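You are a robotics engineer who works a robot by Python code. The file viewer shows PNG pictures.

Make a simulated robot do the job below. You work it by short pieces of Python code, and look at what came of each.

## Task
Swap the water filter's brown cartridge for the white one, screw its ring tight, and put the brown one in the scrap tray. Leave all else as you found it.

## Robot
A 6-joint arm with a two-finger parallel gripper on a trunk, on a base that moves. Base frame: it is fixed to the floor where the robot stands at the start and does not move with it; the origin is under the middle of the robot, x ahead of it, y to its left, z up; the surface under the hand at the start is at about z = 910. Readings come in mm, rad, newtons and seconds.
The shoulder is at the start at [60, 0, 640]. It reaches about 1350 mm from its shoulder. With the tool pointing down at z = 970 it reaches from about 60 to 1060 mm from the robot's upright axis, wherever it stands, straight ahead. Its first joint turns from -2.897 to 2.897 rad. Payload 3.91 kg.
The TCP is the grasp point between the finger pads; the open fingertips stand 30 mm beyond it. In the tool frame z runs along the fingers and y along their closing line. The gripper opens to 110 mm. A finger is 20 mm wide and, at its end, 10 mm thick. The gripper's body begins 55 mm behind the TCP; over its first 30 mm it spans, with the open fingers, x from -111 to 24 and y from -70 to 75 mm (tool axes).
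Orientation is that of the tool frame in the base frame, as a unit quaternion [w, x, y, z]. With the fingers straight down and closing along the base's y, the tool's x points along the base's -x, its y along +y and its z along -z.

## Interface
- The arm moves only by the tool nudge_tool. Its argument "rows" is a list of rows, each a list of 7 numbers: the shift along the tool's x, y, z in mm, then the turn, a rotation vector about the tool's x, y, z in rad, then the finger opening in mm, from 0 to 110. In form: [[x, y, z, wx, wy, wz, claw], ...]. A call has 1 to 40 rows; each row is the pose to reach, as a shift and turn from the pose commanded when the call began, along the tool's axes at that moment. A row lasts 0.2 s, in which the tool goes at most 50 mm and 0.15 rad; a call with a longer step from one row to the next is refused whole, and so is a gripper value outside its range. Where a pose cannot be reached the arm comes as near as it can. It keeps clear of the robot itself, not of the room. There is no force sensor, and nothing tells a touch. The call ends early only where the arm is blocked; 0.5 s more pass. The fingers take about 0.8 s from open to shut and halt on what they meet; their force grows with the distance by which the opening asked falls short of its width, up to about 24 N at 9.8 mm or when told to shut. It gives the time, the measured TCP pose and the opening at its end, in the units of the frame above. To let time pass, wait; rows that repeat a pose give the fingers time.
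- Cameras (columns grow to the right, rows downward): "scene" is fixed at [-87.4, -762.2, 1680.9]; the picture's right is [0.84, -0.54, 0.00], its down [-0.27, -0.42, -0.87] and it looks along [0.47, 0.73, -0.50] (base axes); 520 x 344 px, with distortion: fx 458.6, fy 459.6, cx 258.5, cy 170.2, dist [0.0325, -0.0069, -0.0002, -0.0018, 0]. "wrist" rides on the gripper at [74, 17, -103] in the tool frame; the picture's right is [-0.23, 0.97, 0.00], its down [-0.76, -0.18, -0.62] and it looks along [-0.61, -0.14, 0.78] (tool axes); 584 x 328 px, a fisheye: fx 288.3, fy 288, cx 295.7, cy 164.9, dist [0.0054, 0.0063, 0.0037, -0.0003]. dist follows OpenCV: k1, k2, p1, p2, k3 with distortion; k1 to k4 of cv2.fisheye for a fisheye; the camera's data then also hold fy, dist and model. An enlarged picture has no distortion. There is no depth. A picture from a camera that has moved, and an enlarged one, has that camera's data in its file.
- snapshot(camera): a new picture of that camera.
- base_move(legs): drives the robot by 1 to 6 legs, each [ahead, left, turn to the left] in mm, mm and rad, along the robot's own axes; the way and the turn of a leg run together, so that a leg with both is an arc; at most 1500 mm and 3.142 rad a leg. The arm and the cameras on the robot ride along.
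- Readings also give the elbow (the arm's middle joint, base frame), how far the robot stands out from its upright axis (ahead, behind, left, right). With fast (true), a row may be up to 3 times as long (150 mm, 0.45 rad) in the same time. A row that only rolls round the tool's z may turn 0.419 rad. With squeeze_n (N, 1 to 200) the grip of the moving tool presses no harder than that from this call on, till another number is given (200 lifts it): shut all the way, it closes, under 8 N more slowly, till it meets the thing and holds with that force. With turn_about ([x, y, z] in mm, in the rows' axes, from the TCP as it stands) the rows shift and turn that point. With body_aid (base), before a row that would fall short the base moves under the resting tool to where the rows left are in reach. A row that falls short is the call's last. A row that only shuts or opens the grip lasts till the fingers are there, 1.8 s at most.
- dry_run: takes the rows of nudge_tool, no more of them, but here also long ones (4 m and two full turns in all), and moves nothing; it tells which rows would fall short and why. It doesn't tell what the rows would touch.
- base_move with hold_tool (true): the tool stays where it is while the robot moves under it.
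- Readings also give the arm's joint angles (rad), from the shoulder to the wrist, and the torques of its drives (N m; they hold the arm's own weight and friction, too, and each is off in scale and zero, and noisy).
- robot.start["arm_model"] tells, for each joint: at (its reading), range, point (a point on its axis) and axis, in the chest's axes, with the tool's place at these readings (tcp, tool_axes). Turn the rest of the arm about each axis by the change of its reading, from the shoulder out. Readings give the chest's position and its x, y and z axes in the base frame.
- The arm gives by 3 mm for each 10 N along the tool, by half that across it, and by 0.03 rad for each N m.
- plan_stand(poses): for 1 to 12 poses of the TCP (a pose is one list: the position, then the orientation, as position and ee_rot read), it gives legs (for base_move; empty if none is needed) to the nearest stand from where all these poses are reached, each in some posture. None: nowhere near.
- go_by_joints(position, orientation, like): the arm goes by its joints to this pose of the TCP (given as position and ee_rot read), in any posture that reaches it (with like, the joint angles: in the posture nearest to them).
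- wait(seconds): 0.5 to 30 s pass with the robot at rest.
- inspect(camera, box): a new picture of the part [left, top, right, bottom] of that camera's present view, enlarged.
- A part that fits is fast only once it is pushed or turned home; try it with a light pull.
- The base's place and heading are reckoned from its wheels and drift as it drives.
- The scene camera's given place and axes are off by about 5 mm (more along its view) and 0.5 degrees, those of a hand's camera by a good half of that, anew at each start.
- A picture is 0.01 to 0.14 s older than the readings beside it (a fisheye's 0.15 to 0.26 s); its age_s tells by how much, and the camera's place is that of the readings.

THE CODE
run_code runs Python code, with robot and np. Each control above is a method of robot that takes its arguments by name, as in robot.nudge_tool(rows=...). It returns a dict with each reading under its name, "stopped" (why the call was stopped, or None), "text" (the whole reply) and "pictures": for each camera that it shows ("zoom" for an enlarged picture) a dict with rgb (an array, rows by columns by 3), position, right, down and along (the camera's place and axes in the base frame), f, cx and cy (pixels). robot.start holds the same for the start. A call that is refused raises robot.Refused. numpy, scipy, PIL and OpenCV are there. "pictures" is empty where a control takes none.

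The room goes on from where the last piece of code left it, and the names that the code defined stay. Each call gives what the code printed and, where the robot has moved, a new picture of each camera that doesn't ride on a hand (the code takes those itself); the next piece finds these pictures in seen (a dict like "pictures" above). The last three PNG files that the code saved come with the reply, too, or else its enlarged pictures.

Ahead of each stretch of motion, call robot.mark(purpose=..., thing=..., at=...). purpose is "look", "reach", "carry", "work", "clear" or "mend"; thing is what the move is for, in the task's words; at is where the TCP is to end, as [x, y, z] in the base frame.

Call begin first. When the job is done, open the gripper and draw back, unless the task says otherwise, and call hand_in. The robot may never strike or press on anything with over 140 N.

Request:
begin()

```text
The code runs in /workdir/runs/start0.
clock: 0.0
position: [621.1, 151.7, 1175.8]
ee_rot: [0.0, -0.001, 1.0, 0.0]
gripper_width: 110.1
joint angles: [-0.265, 0.005, 0.0, 1.372, -0.002, 1.761, 0.265]
joint torques: [-1.24, -16.17, 0.97, -21.82, -0.18, -0.54, 0.13]
elbow: [106.7, 14.4, 1232.2]
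robot x, y, heading: [3.0, 3.0, -0.003]
stands out: [737.0, 305.0, 305.0, 305.0]
chest position: [62.1, -0.5, 638.7]
chest axes: [[1.0, 0.0, -0.0029], [0.0, 1.0, -0.0005], [0.0029, 0.0005, 1.0]]
at 0 s; pictures: scene
```

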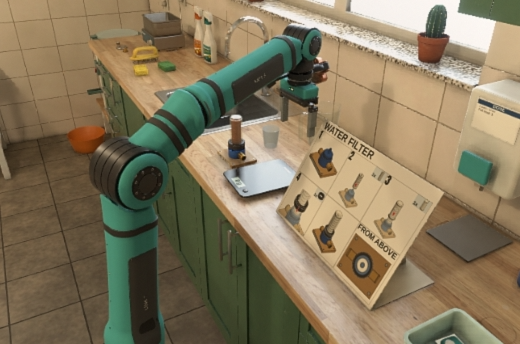

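```python
from PIL import Image
import json
def save(p,name,scale=1):
    im=Image.fromarray(p['rgb'].astype(np.uint8))
    if scale!=1: im=im.resize((int(im.width*scale),int(im.height*scale)),Image.LANCZOS)
    im.save(name)
print({k:v for k,v in robot.start.items() if k not in('pictures',)})
r=robot.snapshot(camera='wrist'); W0=r['pictures']['wrist']; save(W0,'w0.png',2)
print({k:v for k,v in W0.items() if k!='rgb'})
r=robot.inspect(camera='scene',box=[270,110,450,320]); save(r['pictures']['zoom'],'board.png')
r=robot.inspect(camera='scene',box=[200,90,330,200]); Z0=r['pictures']['zoom']; save(Z0,'filter.png')
print({k:v for k,v in Z0.items() if k!='rgb'},Z0['rgb'].shape)
```

```text
{'stopped': None, 'text': 'clock: 0.0\nposition: [621.1, 151.7, 1175.8]\nee_rot: [0.0, -0.001, 1.0, 0.0]\ngripper_width: 110.1\njoint angles: [-0.265, 0.005, 0.0, 1.372, -0.002, 1.761, 0.265]\njoint torques: [-1.24, -16.17, 0.97, -21.82, -0.18, -0.54, 0.13]\nelbow: [106.7, 14.4, 1232.2]\nrobot x, y, heading: [3.0, 3.0, -0.003]\nstands out: [737.0, 305.0, 305.0, 305.0]\nchest position: [62.1, -0.5, 638.7]\nchest axes: [[1.0, 0.0, -0.0029], [0.0, 1.0, -0.0005], [0.0029, 0.0005, 1.0]]', 'clock': 0.0, 'position': [621.1, 151.7, 1175.8], 'ee_rot': [0.0, -0.001, 1.0, 0.0], 'gripper_width': 110.1, 'joint angles': [-0.265, 0.005, 0.0, 1.372, -0.002, 1.761, 0.265], 'joint torques': [-1.24, -16.17, 0.97, -21.82, -0.18, -0.54, 0.13], 'elbow': [106.7, 14.4, 1232.2], 'robot x, y, heading': [3.0, 3.0, -0.003], 'stands out': [737.0, 305.0, 305.0, 305.0], 'chest position': [62.1, -0.5, 638.7], 'chest axes': [[1.0, 0.0, -0.0029], [0.0, 1.0, -0.0005], [0.0029, 0.0005, 1.0]], 'arm_model': {'at': [-0.26581, 0.00489, 0.0, 1.37253, -0.00105, 1.76174, 0.26546], 'range': [[-2.86234, 2.86234], [-1.46608, 2.05949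], [0.0, 0.0], [0.03491, 2.56563], [-2.86234, 2.86234], [-2.00713, 2.00713], [-3.00197, 3.00197]], 'point': [[-1.4, -0.3, -149.3], [-1.9, -0.3, 0.7], [-1.5, -0.2, 178.5], [43.8, 12.2, 593.4], [200.8, 55.0, 672.9], [553.0, 150.9, 745.5], [553.4, 150.9, 675.5]], 'axis': [[0.0029, 0.0005, -1.0], [-0.2627, 0.9649, -0.0002], [0.0, 0.0, 0.0], [-0.2627, 0.9649, -0.0002], [0.9463, 0.2577, 0.1951], [-0.2624, 0.9649, -0.0013], [0.0056, 0.0001, -1.0]], 'slides': [False, False, False, False, False, False, False], 'tcp': [554.1, 150.9, 540.5], 'tool_axes': [[-1.0, -0.0001, -0.0056], [-0.0001, 1.0, 0.0001], [0.0056, 0.0001, -1.0]]}}
{'position': array([ 547.4,  169.4, 1279.3]), 'right': array([ 2.258e-01,  9.742e-01, -4.000e-04]), 'down': array([ 0.7617, -0.1763,  0.6235]), 'along': array([ 0.6074, -0.1411, -0.7819]), 'f': 288.3, 'cx': 295.7, 'cy': 164.9, 'fy': 288.0, 'dist': array([ 0.0054,  0.0063,  0.0037, -0.0003]), 'model': 'fisheye', 'age_s': 0.212}
{'position': array([ -87.4, -762.2, 1680.9]), 'right': array([ 0.8414, -0.5404,  0.    ]), 'down': array([-0.271 , -0.422 , -0.8651]), 'along': array([ 0.4675,  0.7279, -0.5016]), 'f': 1449.2, 'cx': 239.2, 'cy': 252.6, 'age_s': 0.027} (347, 520, 3)
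at 0 s; pictures: w0.png, board.png, filter.png
```

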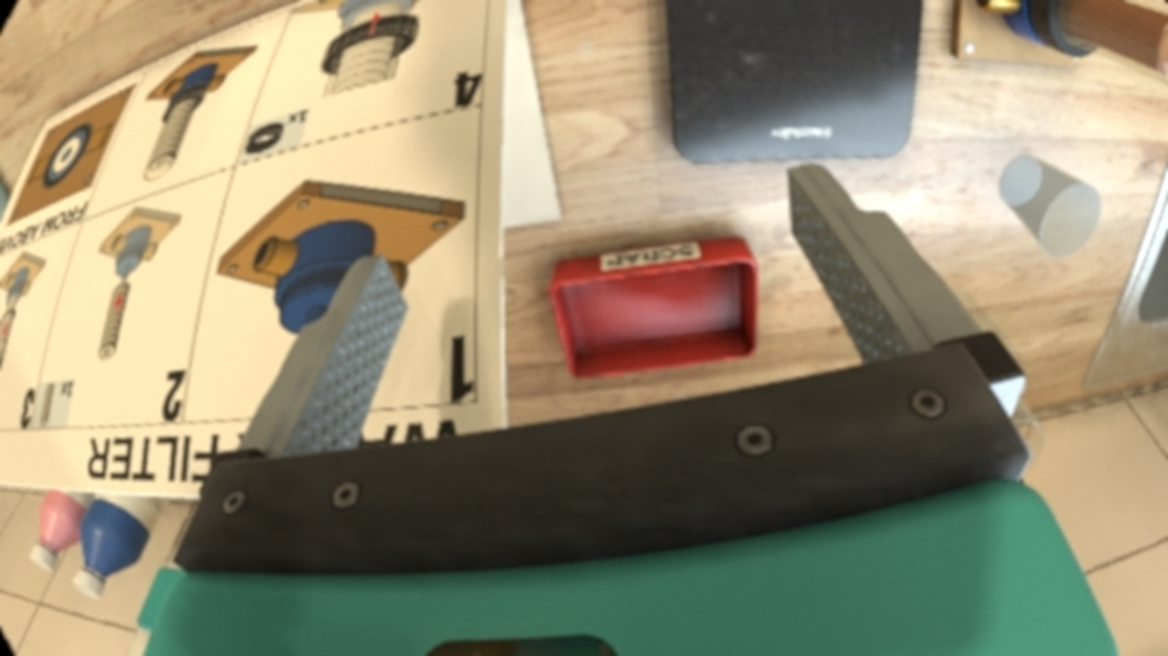

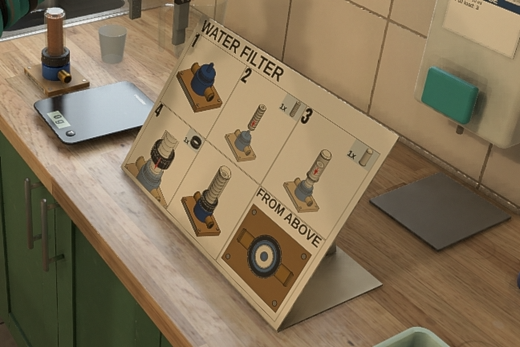

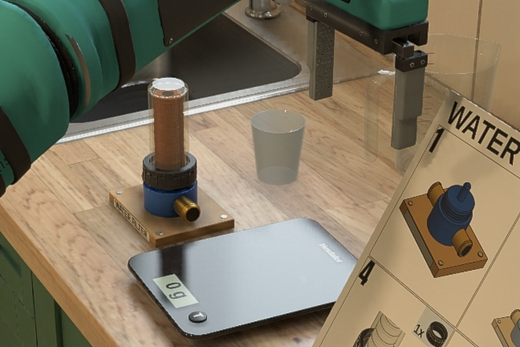

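```python
def insp(cam,box,name,scale=2):
    r=robot.inspect(camera=cam,box=box); p=r['pictures']['zoom']; save(p,name,scale); return p
a=insp('scene',[280,135,370,215],'a.png')
b=insp('scene',[335,160,425,235],'b.png')
c=insp('scene',[270,180,360,262],'c.png')
```

```text
at 0 s; pictures: a.png, b.png, c.png
```

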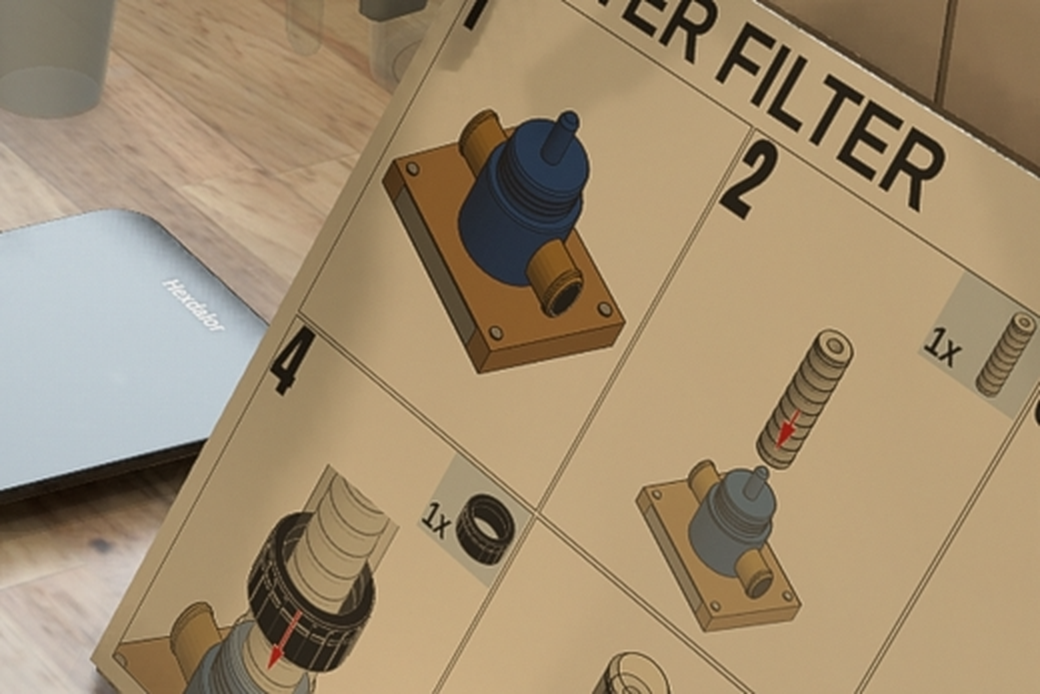

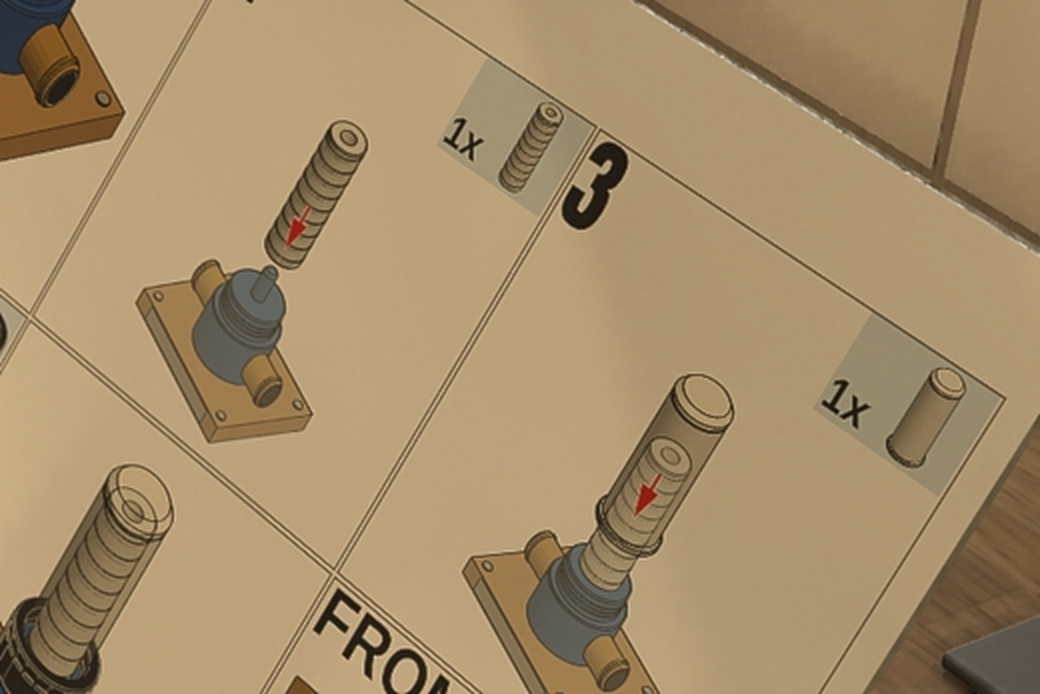

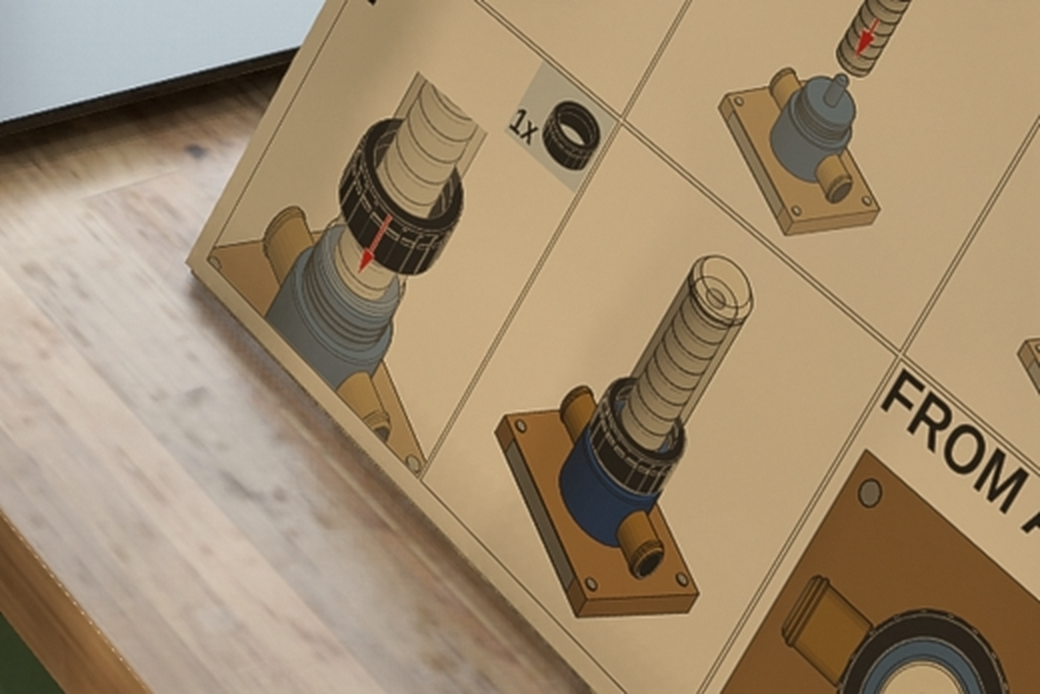

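```python
Zf=insp('scene',[200,108,290,172],'a.png')
b=insp('scene',[80,0,300,145],'b.png')
c=insp('scene',[330,200,520,344],'c.png')
```

```text
at 0 s; pictures: a.png, b.png, c.png
```

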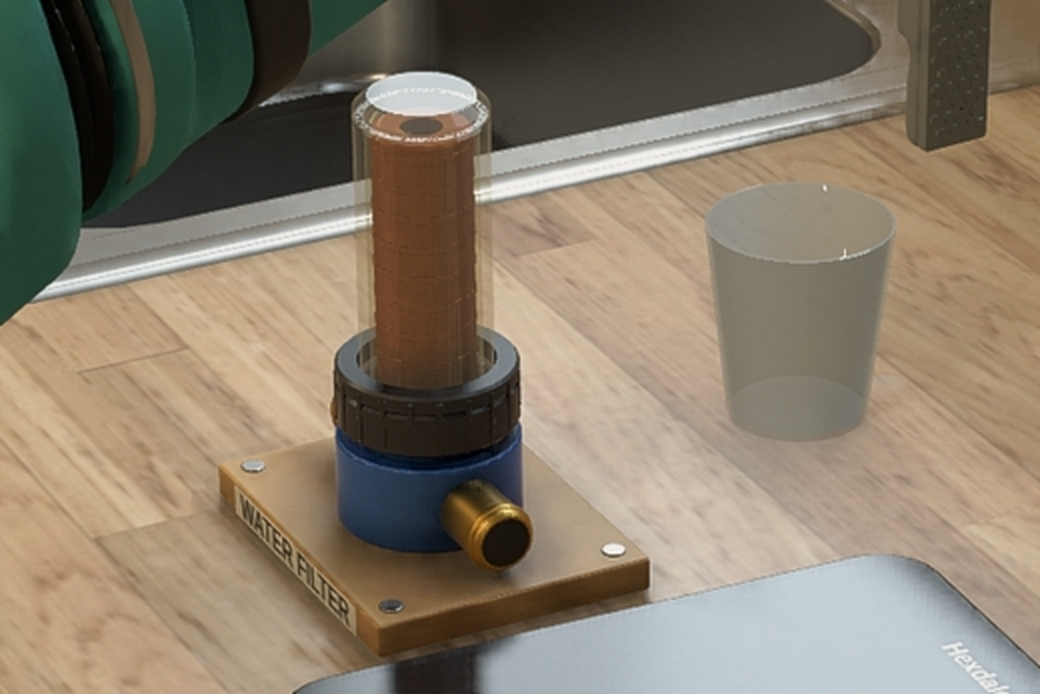

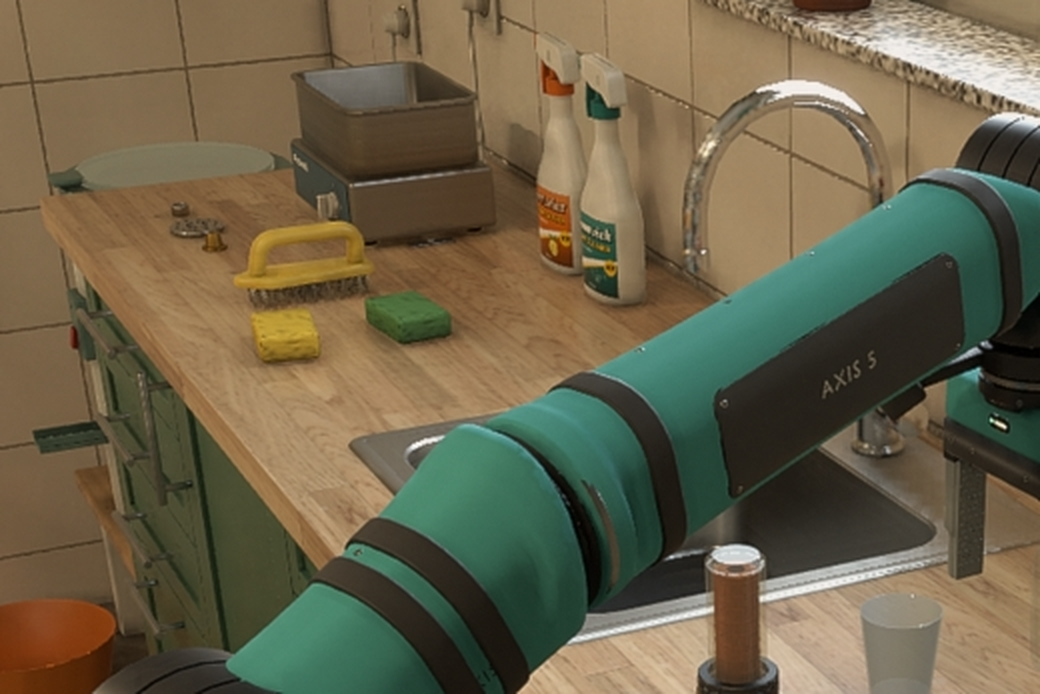

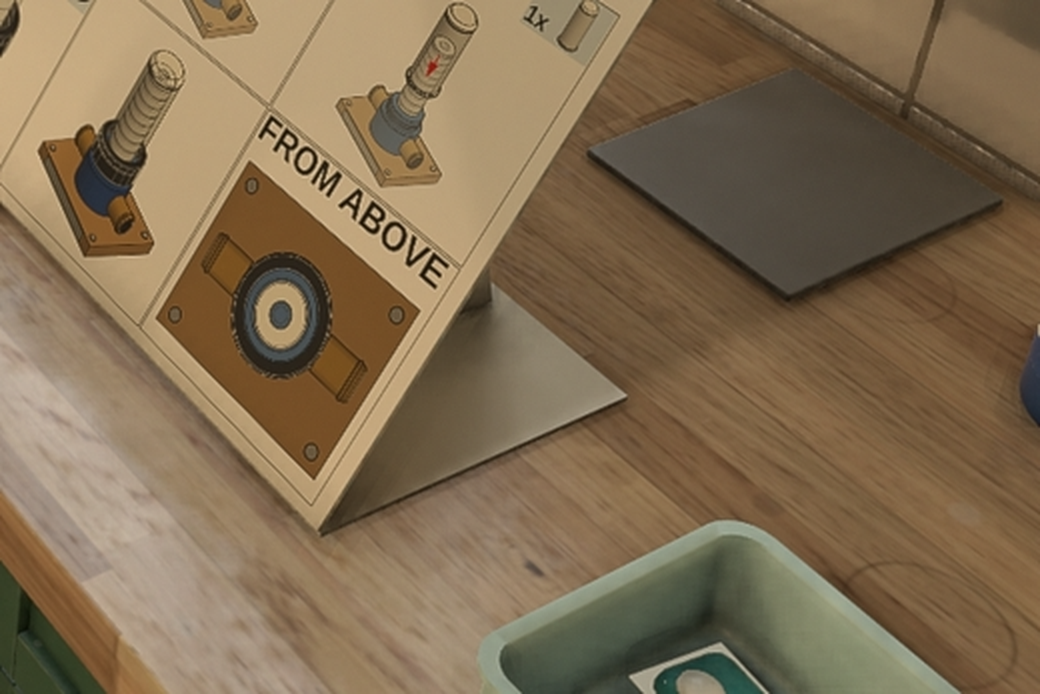

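```python
import cv2
from scipy.spatial.transform import Rotation as Rot
def ray(p,u,v):
    f=p['f']; fy=p.get('fy',f)
    K=np.array([[f,0,p['cx']],[0,fy,p['cy']],[0,0,1.]])
    pt=np.array([[[u,v]]],float)
    if p.get('model')=='fisheye':
        xd=(u-p['cx'])/f; yd=(v-p['cy'])/fy; td=np.hypot(xd,yd); k=p['dist']; th=td
        for _ in range(20):
            th=td/(1+k[0]*th**2+k[1]*th**4+k[2]*th**6+k[3]*th**8)
        s=np.sin(th)/td if td>0 else 1
        c=np.array([xd*s,yd*s,np.cos(th)])
    else:
        if 'dist' in p and p['dist'] is not None:
            x,y=cv2.undistortPoints(pt,K,np.array(p['dist'],float))[0,0]
        else: x=(u-p['cx'])/f; y=(v-p['cy'])/fy
        c=np.array([x,y,1.])
    d=c[0]*np.array(p['right'])+c[1]*np.array(p['down'])+c[2]*np.array(p['along'])
    return np.array(p['position'],float),d/np.linalg.norm(d)
def onz(p,u,v,z):
    o,d=ray(p,u,v); return o+d*(z-o[2])/d[2]
def proj(p,P):
    P=np.atleast_2d(np.array(P,float))-np.array(p['position'])
    c=np.stack([P@np.array(p['right']),P@np.array(p['down']),P@np.array(p['along'])],1)
    f=p['f']; fy=p.get('fy',f)
    if p.get('model')=='fisheye':
        r=np.hypot(c[:,0],c[:,1]); th=np.arctan2(r,c[:,2]); k=p['dist']
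        td=th*(1+k[0]*th**2+k[1]*th**4+k[2]*th**6+k[3]*th**8)
        s=td/np.maximum(r,1e-9); x=c[:,0]*s; y=c[:,1]*s
    else:
        x=c[:,0]/c[:,2]; y=c[:,1]/c[:,2]
        if 'dist' in p and p['dist'] is not None:
            k1,k2,p1,p2,k3=p['dist']; r2=x*x+y*y; g=1+k1*r2+k2*r2**2+k3*r2**3
            x,y=x*g+2*p1*x*y+p2*(r2+2*x*x), y*g+p1*(r2+2*y*y)+2*p2*x*y
    return np.stack([x*f+p['cx'],y*fy+p['cy']],1)
def tri(*obs):
    A=np.zeros((3,3));b=np.zeros(3);L=[]
    for p,u,v in obs:
        o,d=ray(p,u,v); M=np.eye(3)-np.outer(d,d); A+=M; b+=M@o; L.append((o,M))
    X=np.linalg.solve(A,b); return X,[np.linalg.norm(M@(X-o)) for o,M in L]
S0=robot.start['pictures']['scene']
print({k:v for k,v in S0.items() if k!='rgb'})
print({k:v for k,v in Zf.items() if k!='rgb'})
for n,(u,v,z) in dict(plate_fl=(379,655,910),plate_l=(219,503,910),plate_r=(649,589,910),glass=(797,410,910)).items():
    print(n,onz(Zf,u/2,v/2,z))
for n,(u,v,z) in dict(trayA=(553,272,940),trayB=(750,238,940),trayC=(757,350,940),trayD=(575,378,940),glass=(1025,180,910),sc1=(680,162,925),sc2=(910,150,925),pl=(955,57,925)).items():
    print(n,onz(W0,u/2,v/2,z))
a=insp('scene',[280,70,380,140],'a.png')
b=insp('wrist',[440,100,584,260],'b.png')
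b=insp('wrist',[400,0,584,130],'c.png')
```

```text
{'position': array([ -87.4, -762.2, 1680.9]), 'right': array([ 0.8414, -0.5404,  0.    ]), 'down': array([-0.271 , -0.422 , -0.8651]), 'along': array([ 0.4675,  0.7279, -0.5016]), 'f': 458.6, 'cx': 258.5, 'cy': 170.2, 'fy': 459.6, 'dist': array([ 0.0325, -0.0069, -0.0002, -0.0018,  0.    ]), 'model': 'radial', 'age_s': 0.027}
{'position': array([ -87.4, -762.2, 1680.9]), 'right': array([ 0.8414, -0.5404,  0.    ]), 'down': array([-0.271 , -0.422 , -0.8651]), 'along': array([ 0.4675,  0.7279, -0.5016]), 'f': 2491.4, 'cx': 333.0, 'cy': 336.9, 'age_s': 0.027}
plate_fl [562.41016328 414.43704603 910.        ]
plate_l [568.1169638  529.60301289 910.        ]
plate_r [655.57614455 404.61541463 910.        ]
glass [764.96769585 482.66412096 910.        ]
trayA [754.45319121  93.68117134 940.        ]
trayB [756.80443074 232.73250331 940.        ]
trayC [860.80060617 232.05708768 940.        ]
trayD [856.60334046  83.98166757 940.        ]
glass [760.98532252 485.98353021 910.        ]
sc1 [698.29484326 194.0119874  925.        ]
sc2 [715.20257575 360.8554977  925.        ]
pl [649.07733626 396.48757534 925.        ]
at 0 s; pictures: a.png, b.png, c.png
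```

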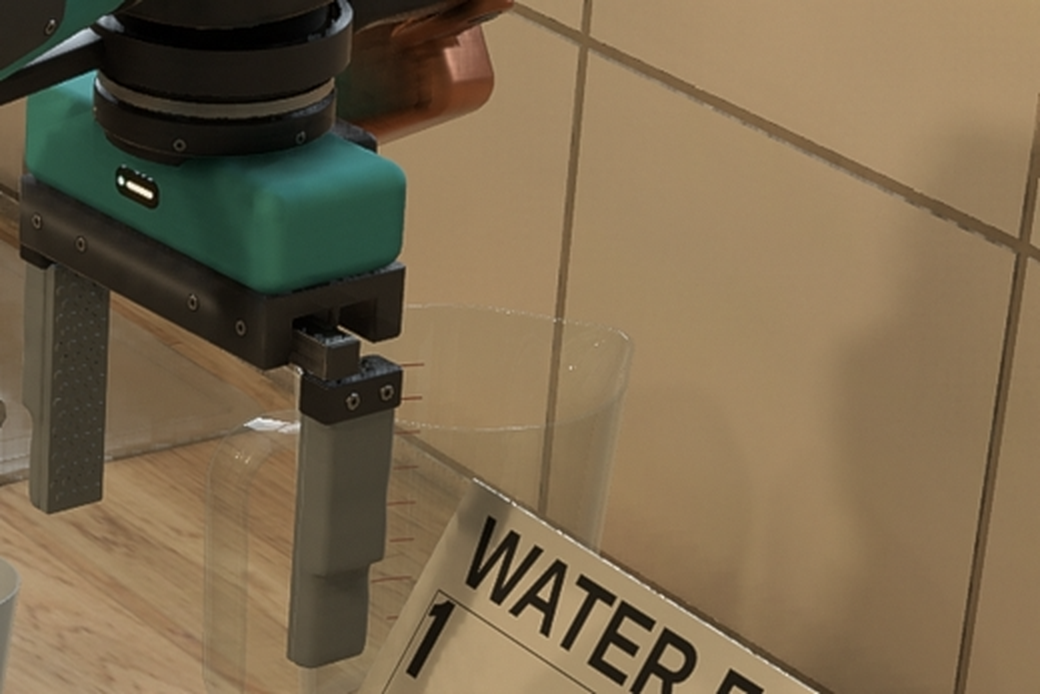

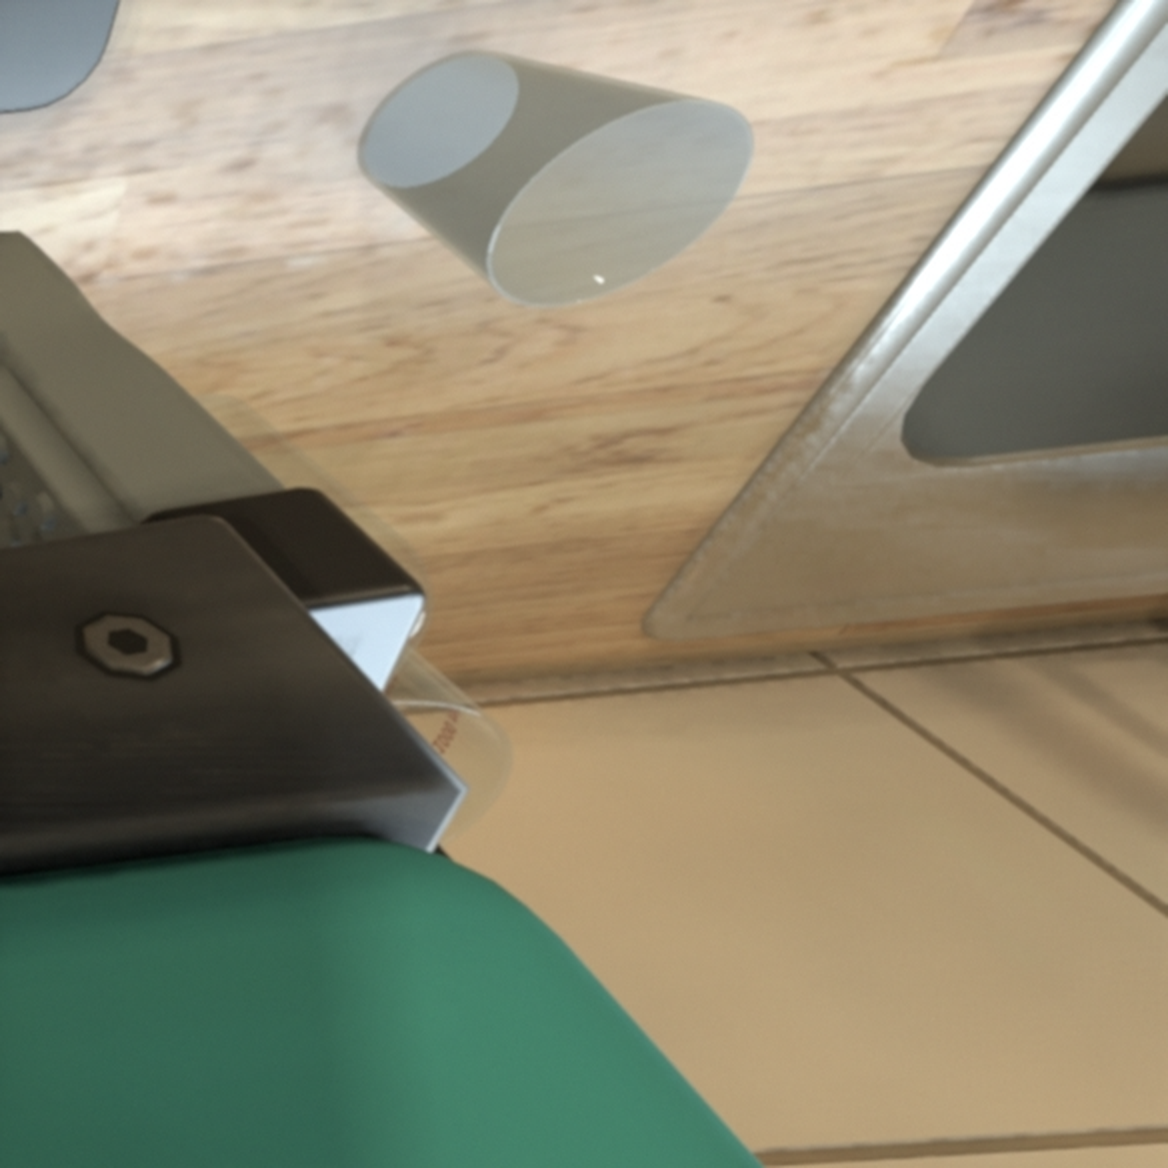

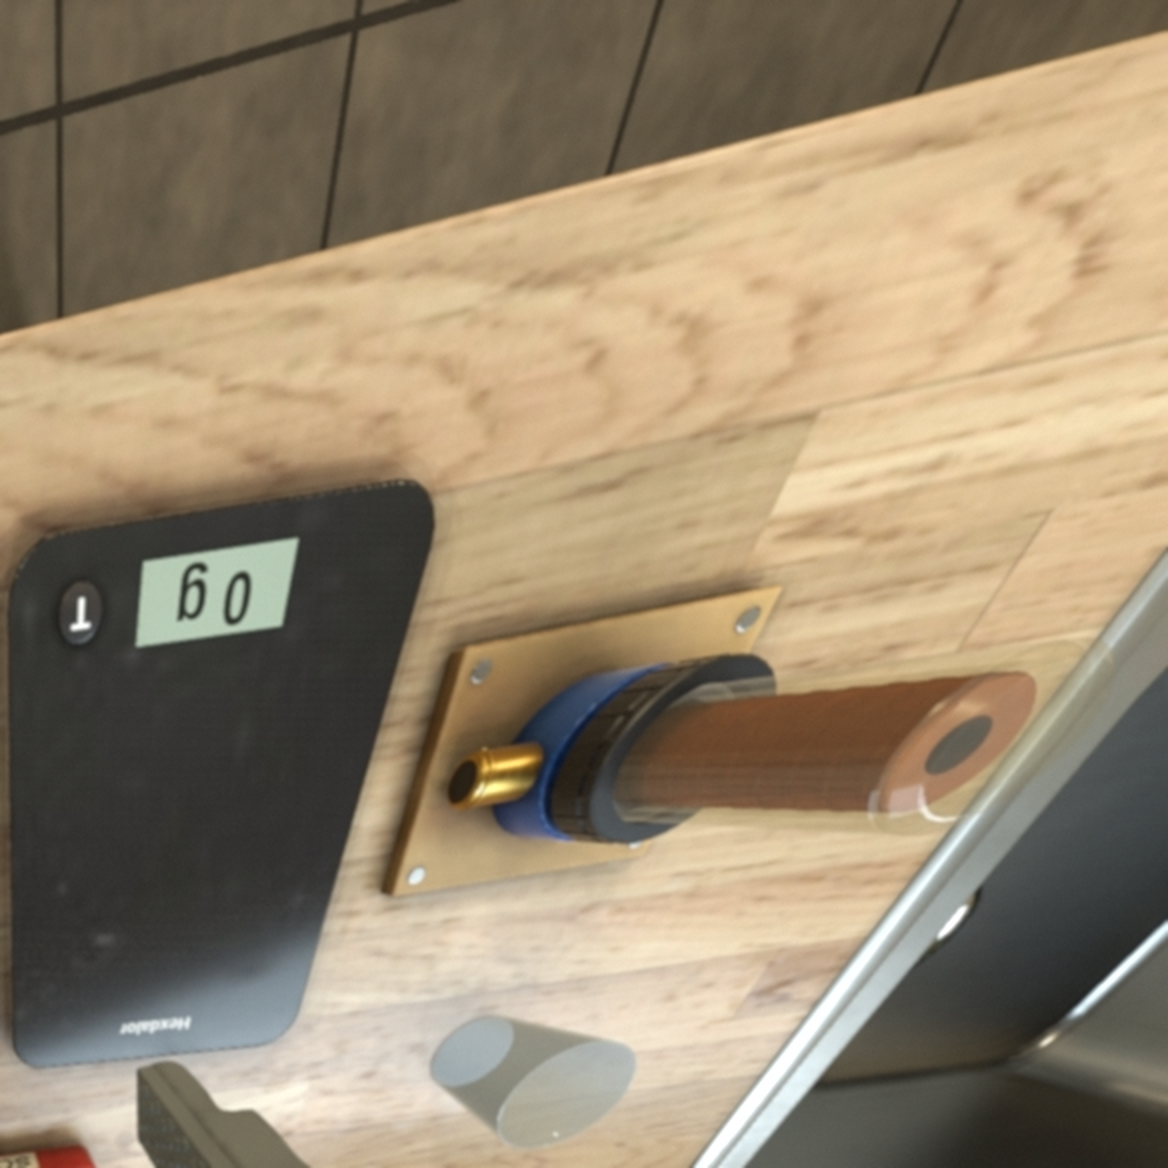

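```python
b=insp('wrist',[0,130,130,328],'a.png',1.5)
b=insp('wrist',[220,60,420,230],'b.png',1.5)
b=insp('scene',[400,230,520,344],'c.png')
```

```text
at 0 s; pictures: a.png, b.png, c.png
```

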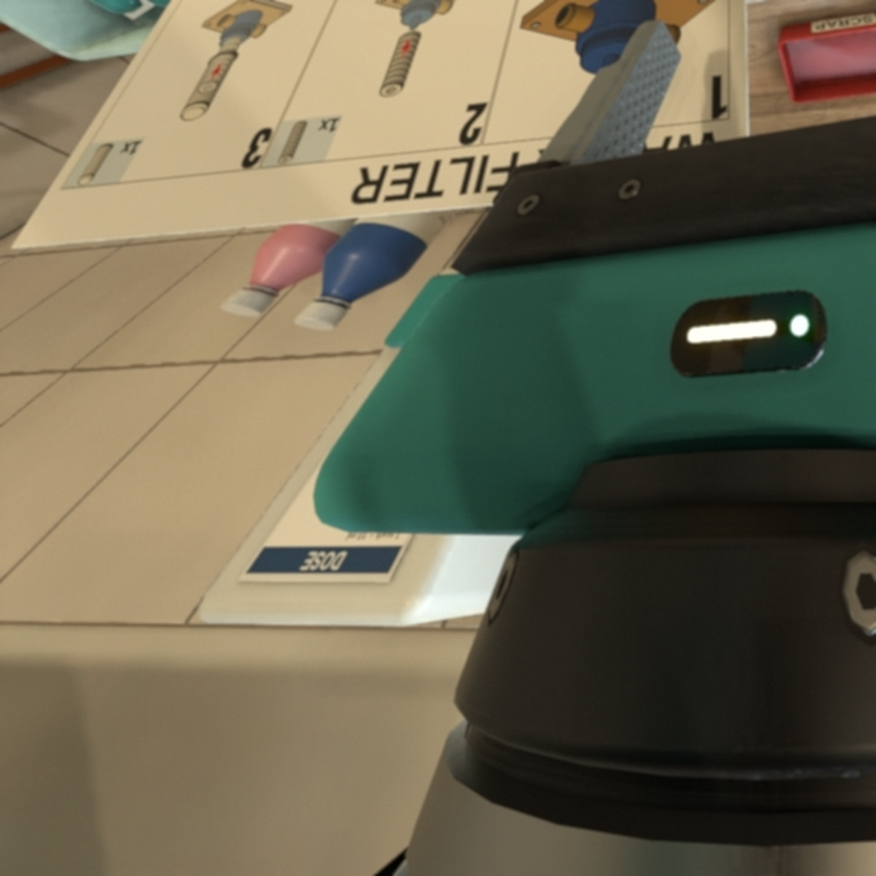

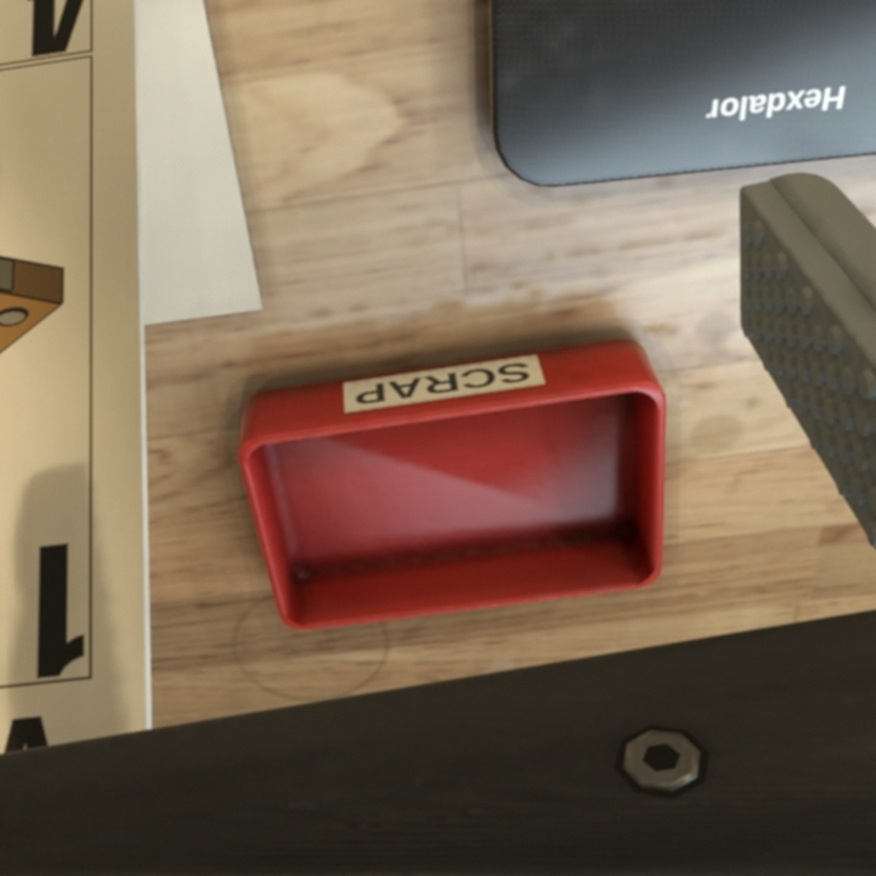

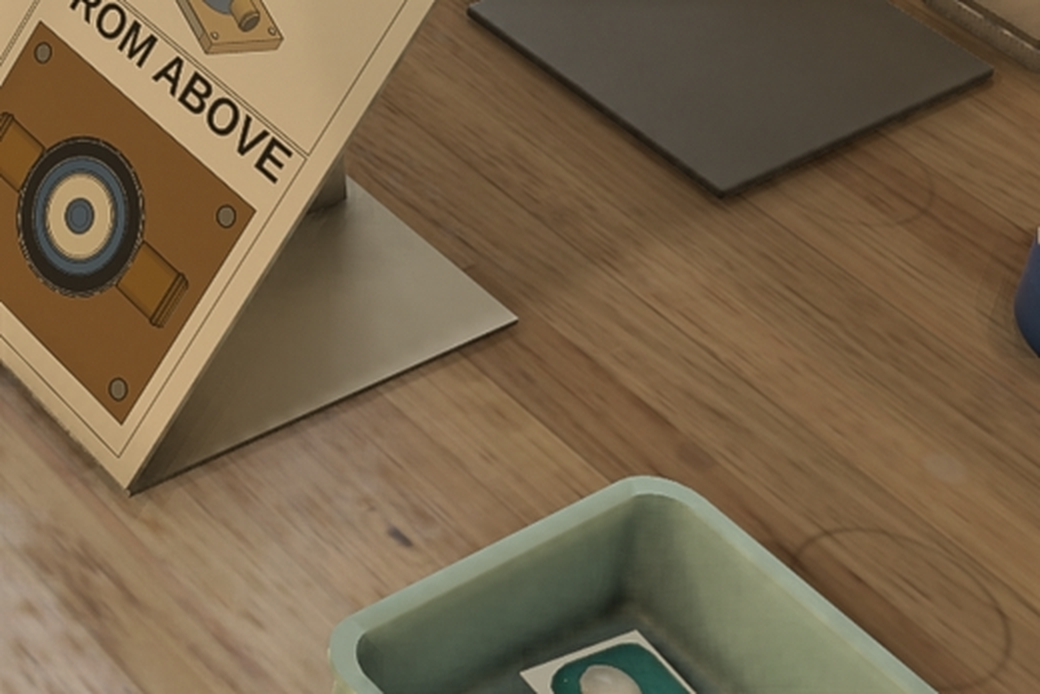

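```python
def ortho(p,x0,x1,y0,y1,z=910,s=1.0):
    # picture: up = +x, left = +y
    xs=np.arange(x1,x0,-1/s); ys=np.arange(y1,y0,-1/s)
    X,Y=np.meshgrid(xs,ys,indexing='ij')
    P=np.stack([X.ravel(),Y.ravel(),np.full(X.size,z)],1)
    uv=proj(p,P).astype(np.float32)
    im=cv2.remap(p['rgb'].astype(np.uint8),uv[:,0].reshape(X.shape),uv[:,1].reshape(X.shape),cv2.INTER_CUBIC)
    step=100 if (x1-x0)>300 else 20
    for x in range(int(np.ceil(x0/step))*step,int(x1),step):
        r=int((x1-x)*s); cv2.line(im,(0,r),(12,r),(255,255,0),1); cv2.putText(im,str(x),(14,r+4),0,0.4,(255,255,0),1)
    for y in range(int(np.ceil(y0/step))*step,int(y1),step):
        c=int((y1-y)*s); cv2.line(im,(c,0),(c,12),(255,255,0),1); cv2.putText(im,str(y),(c-12,24),0,0.4,(255,255,0),1)
    return im
Image.fromarray(np.vstack([ortho(S0,400,1150,-600,1200,s=0.7),ortho(W0,400,1150,-600,1200,s=0.7)])).save('a.png')
b=insp('wrist',[0,0,200,140],'b.png',1.5)
```

```text
at 0 s; pictures: a.png, b.png
```

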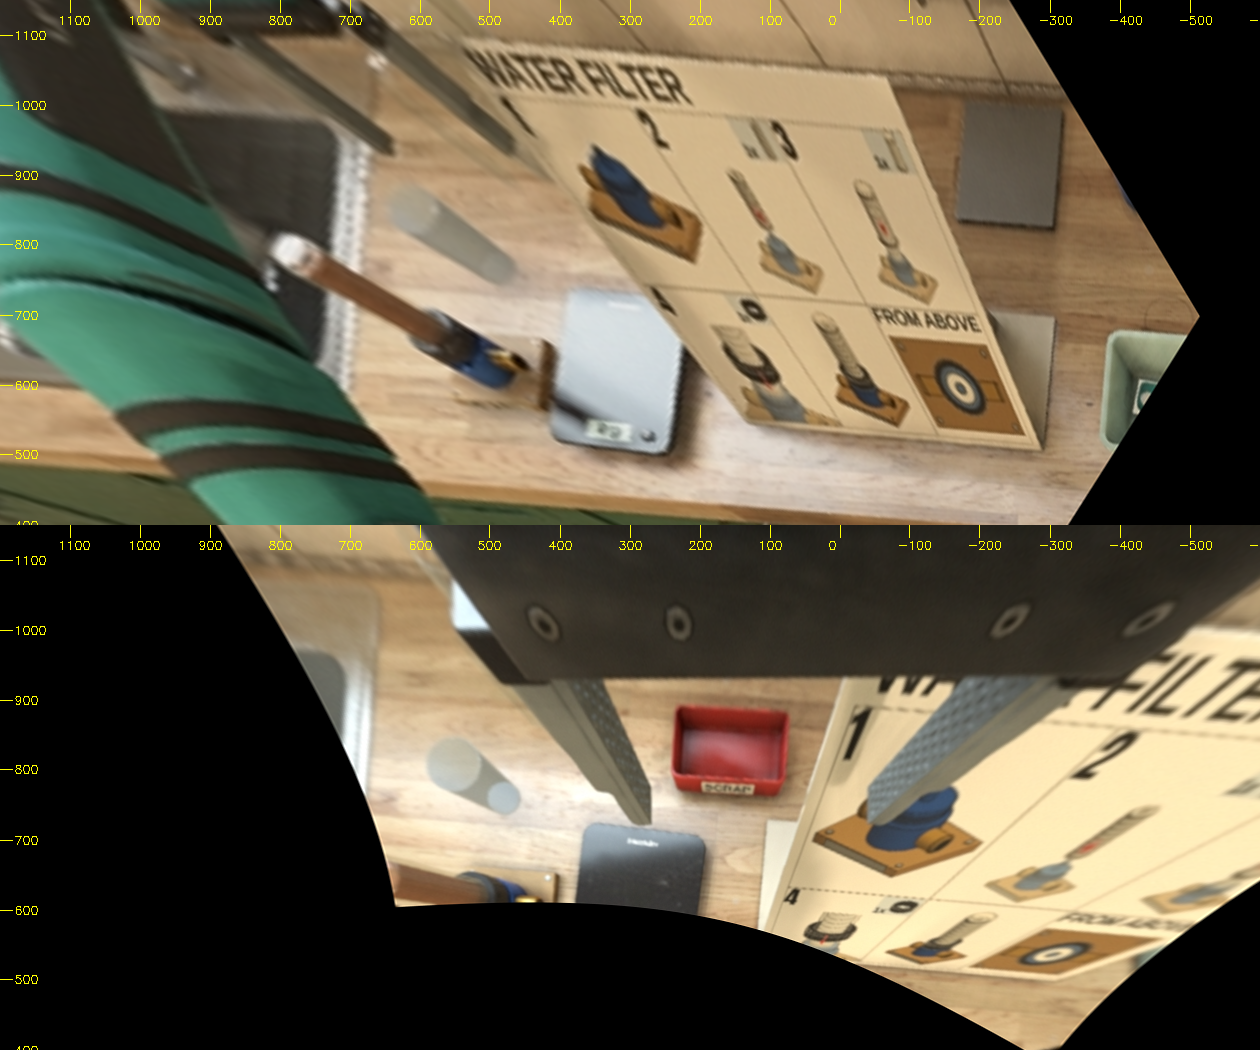

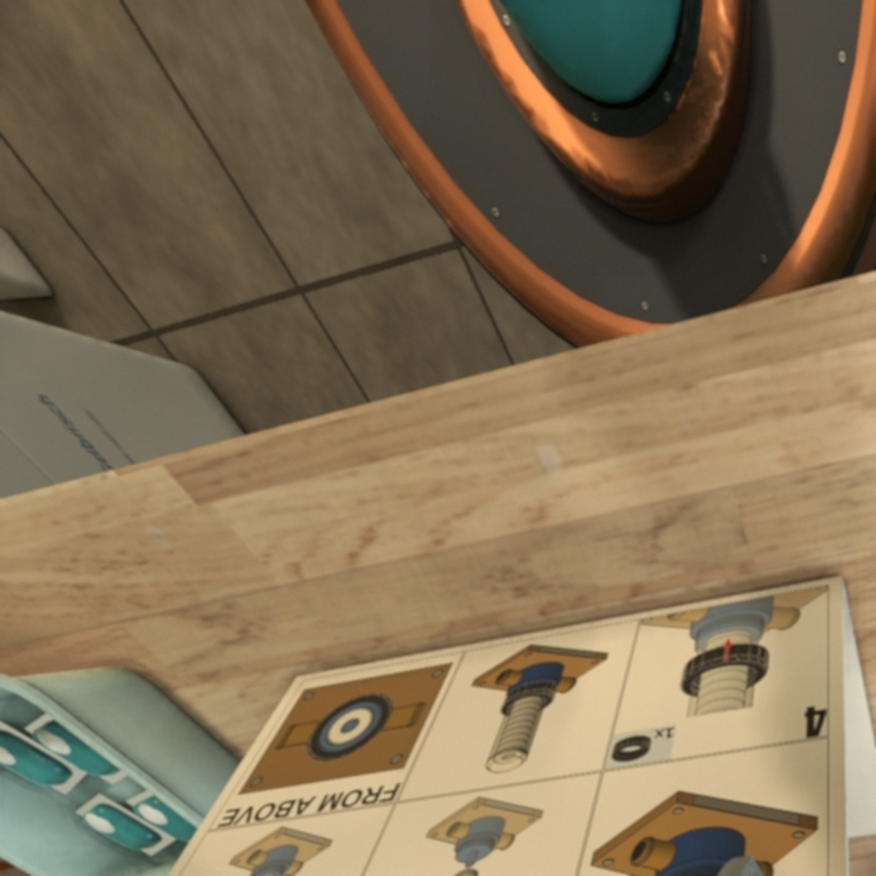

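```python
Zg=insp('scene',[265,20,365,145],'a.png',2)
def Rq(q): return Rot.from_quat([q[1],q[2],q[3],q[0]]).as_matrix()
P0=np.array(robot.start['position']); R0=Rq(robot.start['ee_rot'])
im=np.array(Image.open('a.png'))
def drawbox(im,p,P,R,lo,hi,col,sc=2):
    import itertools
    C=np.array(list(itertools.product(*zip(lo,hi))),float)
    uv=proj(p,P+C@R.T)*sc
    for i in range(8):
        for j in range(i):
            if (C[i]!=C[j]).sum()==1: cv2.line(im,tuple(uv[i].astype(int)),tuple(uv[j].astype(int)),col,1)
drawbox(im,Zg,P0,R0,(-111,-70,-85),(24,75,-55),(255,255,0))
u=proj(Zg,P0+R0@np.array([74,17,-103]))[0]*2; cv2.circle(im,tuple(u.astype(int)),4,(255,0,0),-1)
Image.fromarray(im).save('a.png')
Zg2=insp('scene',[295,45,345,100],'b.png',2)
Wf=insp('wrist',[470,0,584,50],'c.png',2)
print({k:v for k,v in Wf.items() if k!='rgb'})
```

```text
{'position': array([ 547.4,  169.4, 1279.3]), 'right': array([ 2.258e-01,  9.742e-01, -4.000e-04]), 'down': array([ 0.7617, -0.1763,  0.6235]), 'along': array([ 0.6074, -0.1411, -0.7819]), 'f': 351.7, 'cx': -170.3, 'cy': 754.0, 'age_s': 0.212}
at 0 s; pictures: a.png, b.png, c.png
```

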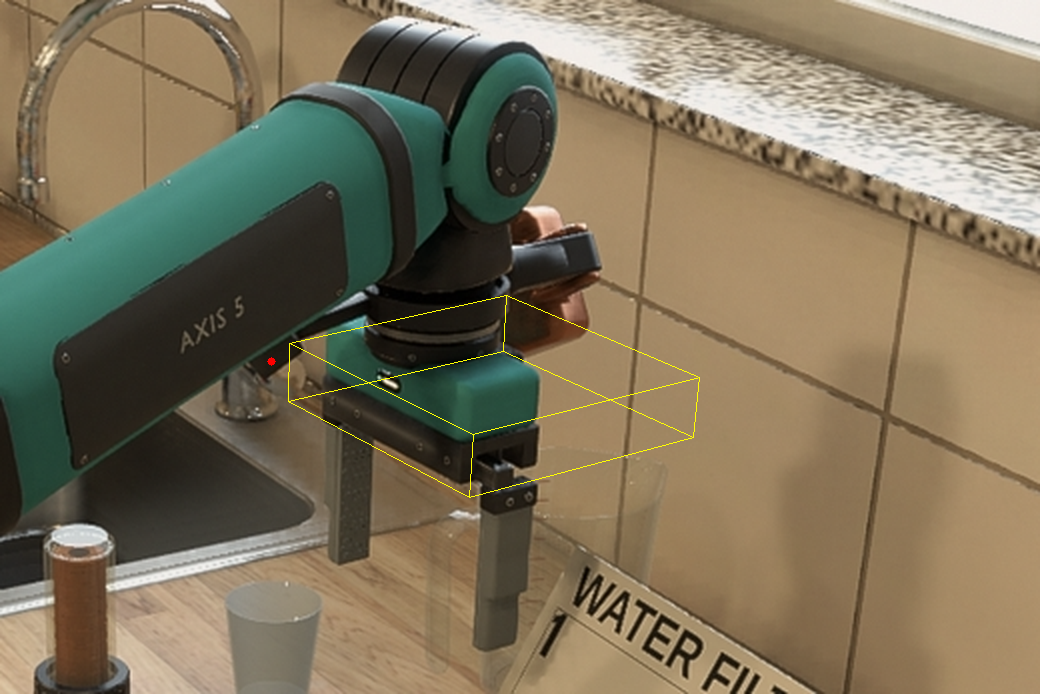

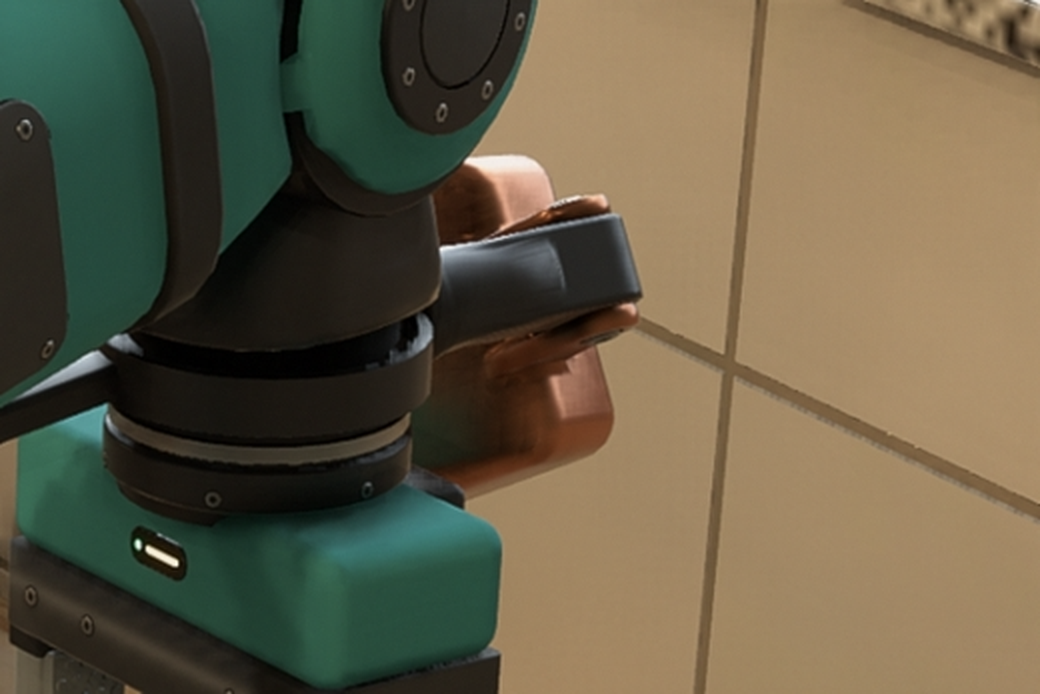

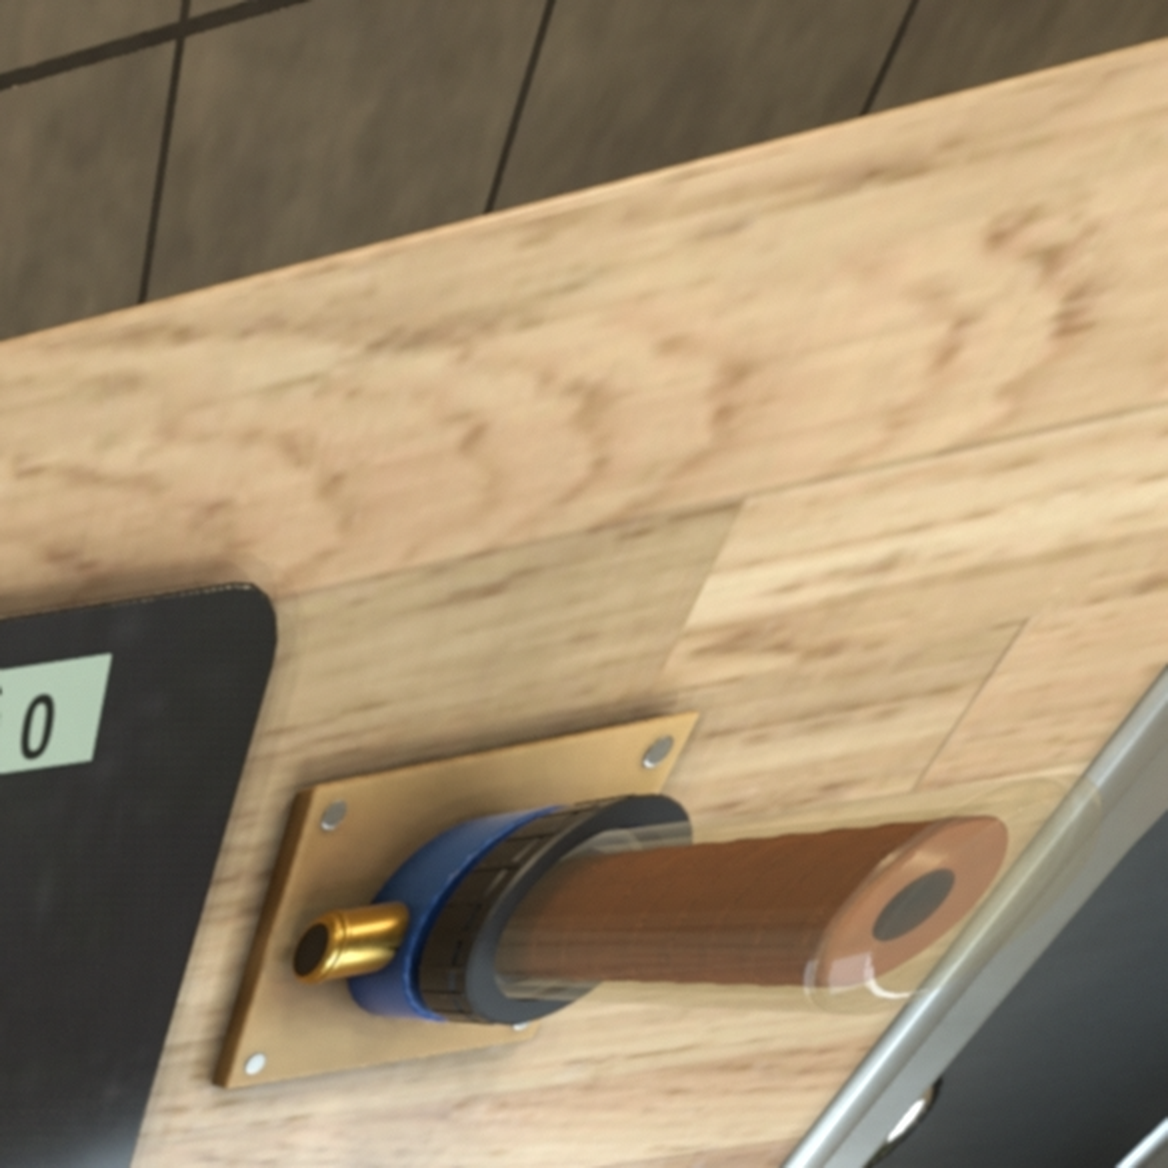

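```python
pairs={'scr_near_right':((391,606),(333,816)),'scr_near_left':((252,466),(657,752)),'scr_far_right':((613,550),(255,1063)),'cart_top':((421,125),(914,905)),'port':((506,543),(313,951))}
for k,(a,b) in pairs.items():
    print(k,tri((Zf,a[0]/2,a[1]/2),(Wf,b[0]/2,b[1]/2)))
# copper bracket estimate, assuming planes of tool y
def ontool(p,u,v,P,R,ax,val):
    o,d=ray(p,u,v); o=R.T@(o-P); d=R.T@d; return o+d*(val-o[ax])/d[ax]
for uv in [(612,425),(590,455),(470,497),(545,160),(640,300),(620,215),(605,197)]:
    print(uv,[ontool(Zg2,uv[0]/2,uv[1]/2,P0,R0,1,y).round(0) for y in(-30,0,30)])
for uv in [(500,655),(345,690),(498,540),(340,590),(20,540)]:
    print(uv,[ontool(Zg2,uv[0]/2,uv[1]/2,P0,R0,0,x).round(0) for x in(-22,22)])
```

```text
scr_near_right (array([566.225935  , 412.88581118, 927.08250829]), [np.float64(0.12469920275637011), np.float64(0.12469920275631519)])
scr_near_left (array([573.61439839, 515.16952638, 928.35249467]), [np.float64(0.2292466671105163), np.float64(0.22924666711074884)])
scr_far_right (array([642.74380329, 406.91434222, 927.05653972]), [np.float64(0.7572307047810565), np.float64(0.7572307047810213)])
cart_top (array([ 606.10856645,  456.2131649 , 1062.96071917]), [np.float64(0.16252808540979982), np.float64(0.16252808540966304)])
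port (array([604.88565884, 409.10900385, 939.85018173]), [np.float64(0.8284812099347058), np.float64(0.8284812099344916)])
(612, 425) [array([ -75.,  -30., -106.]), array([-101.,    0.,  -93.]), array([-128.,   30.,  -79.])]
(590, 455) [array([ -69.,  -30., -101.]), array([-96.,   0., -87.]), array([-122.,   30.,  -73.])]
(470, 497) [array([-38., -30., -98.]), array([-63.,   0., -84.]), array([-88.,  30., -70.])]
(545, 160) [array([ -51.,  -30., -166.]), array([ -77.,   -0., -154.]), array([-103.,   30., -143.])]
(640, 300) [array([ -80.,  -30., -132.]), array([-107.,    0., -119.]), array([-133.,   30., -107.])]
(620, 215) [array([ -72.,  -30., -151.]), array([ -99.,    0., -139.]), array([-126.,   30., -127.])]
(605, 197) [array([ -68.,  -30., -155.]), array([ -94.,    0., -144.]), array([-121.,   30., -132.])]
(500, 655) [array([-22., -61., -76.]), array([  22., -112., -102.])]
(345, 690) [array([-22., -12., -53.]), array([ 22., -66., -80.])]
(498, 540) [array([ -22.,  -58., -100.]), array([  22., -109., -124.])]
(340, 590) [array([-22.,  -9., -74.]), array([  22.,  -63., -100.])]
(20, 540) [array([-22., 107., -50.]), array([ 22.,  45., -77.])]
at 0 s; pictures: none, as the robot has not moved
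```

```python
def circ(im,p,c,r,z,col,sc=2,n=72):
    t=np.linspace(0,2*np.pi,n+1); P=np.stack([c[0]+r*np.cos(t),c[1]+r*np.sin(t),np.full(n+1,z)],1)
    uv=proj(p,P)*sc+ (sc-1)/2
    cv2.polylines(im,[np.round(uv*16).astype(np.int32)],False,col,1,cv2.LINE_AA,4)
def big(p,sc=2): return np.array(Image.fromarray(p['rgb'].astype(np.uint8)).resize((int(p['rgb'].shape[1]*sc),int(p['rgb'].shape[0]*sc)),Image.LANCZOS))
C=(608,460)
for p,n in((Zf,'a.png'),(Wf,'b.png')):
    im=big(p)
    for r,z,col in[(30,926,(255,255,0)),(30,953,(255,255,0)),(30.5,960,(0,255,0)),(30.5,978,(0,255,0)),(22.5,1068,(255,0,0)),(16.5,1061,(0,255,255))]:
        circ(im,p,C,r,z,col)
    Image.fromarray(im).save(n)
```

```text
at 0 s; pictures: a.png, b.png
```

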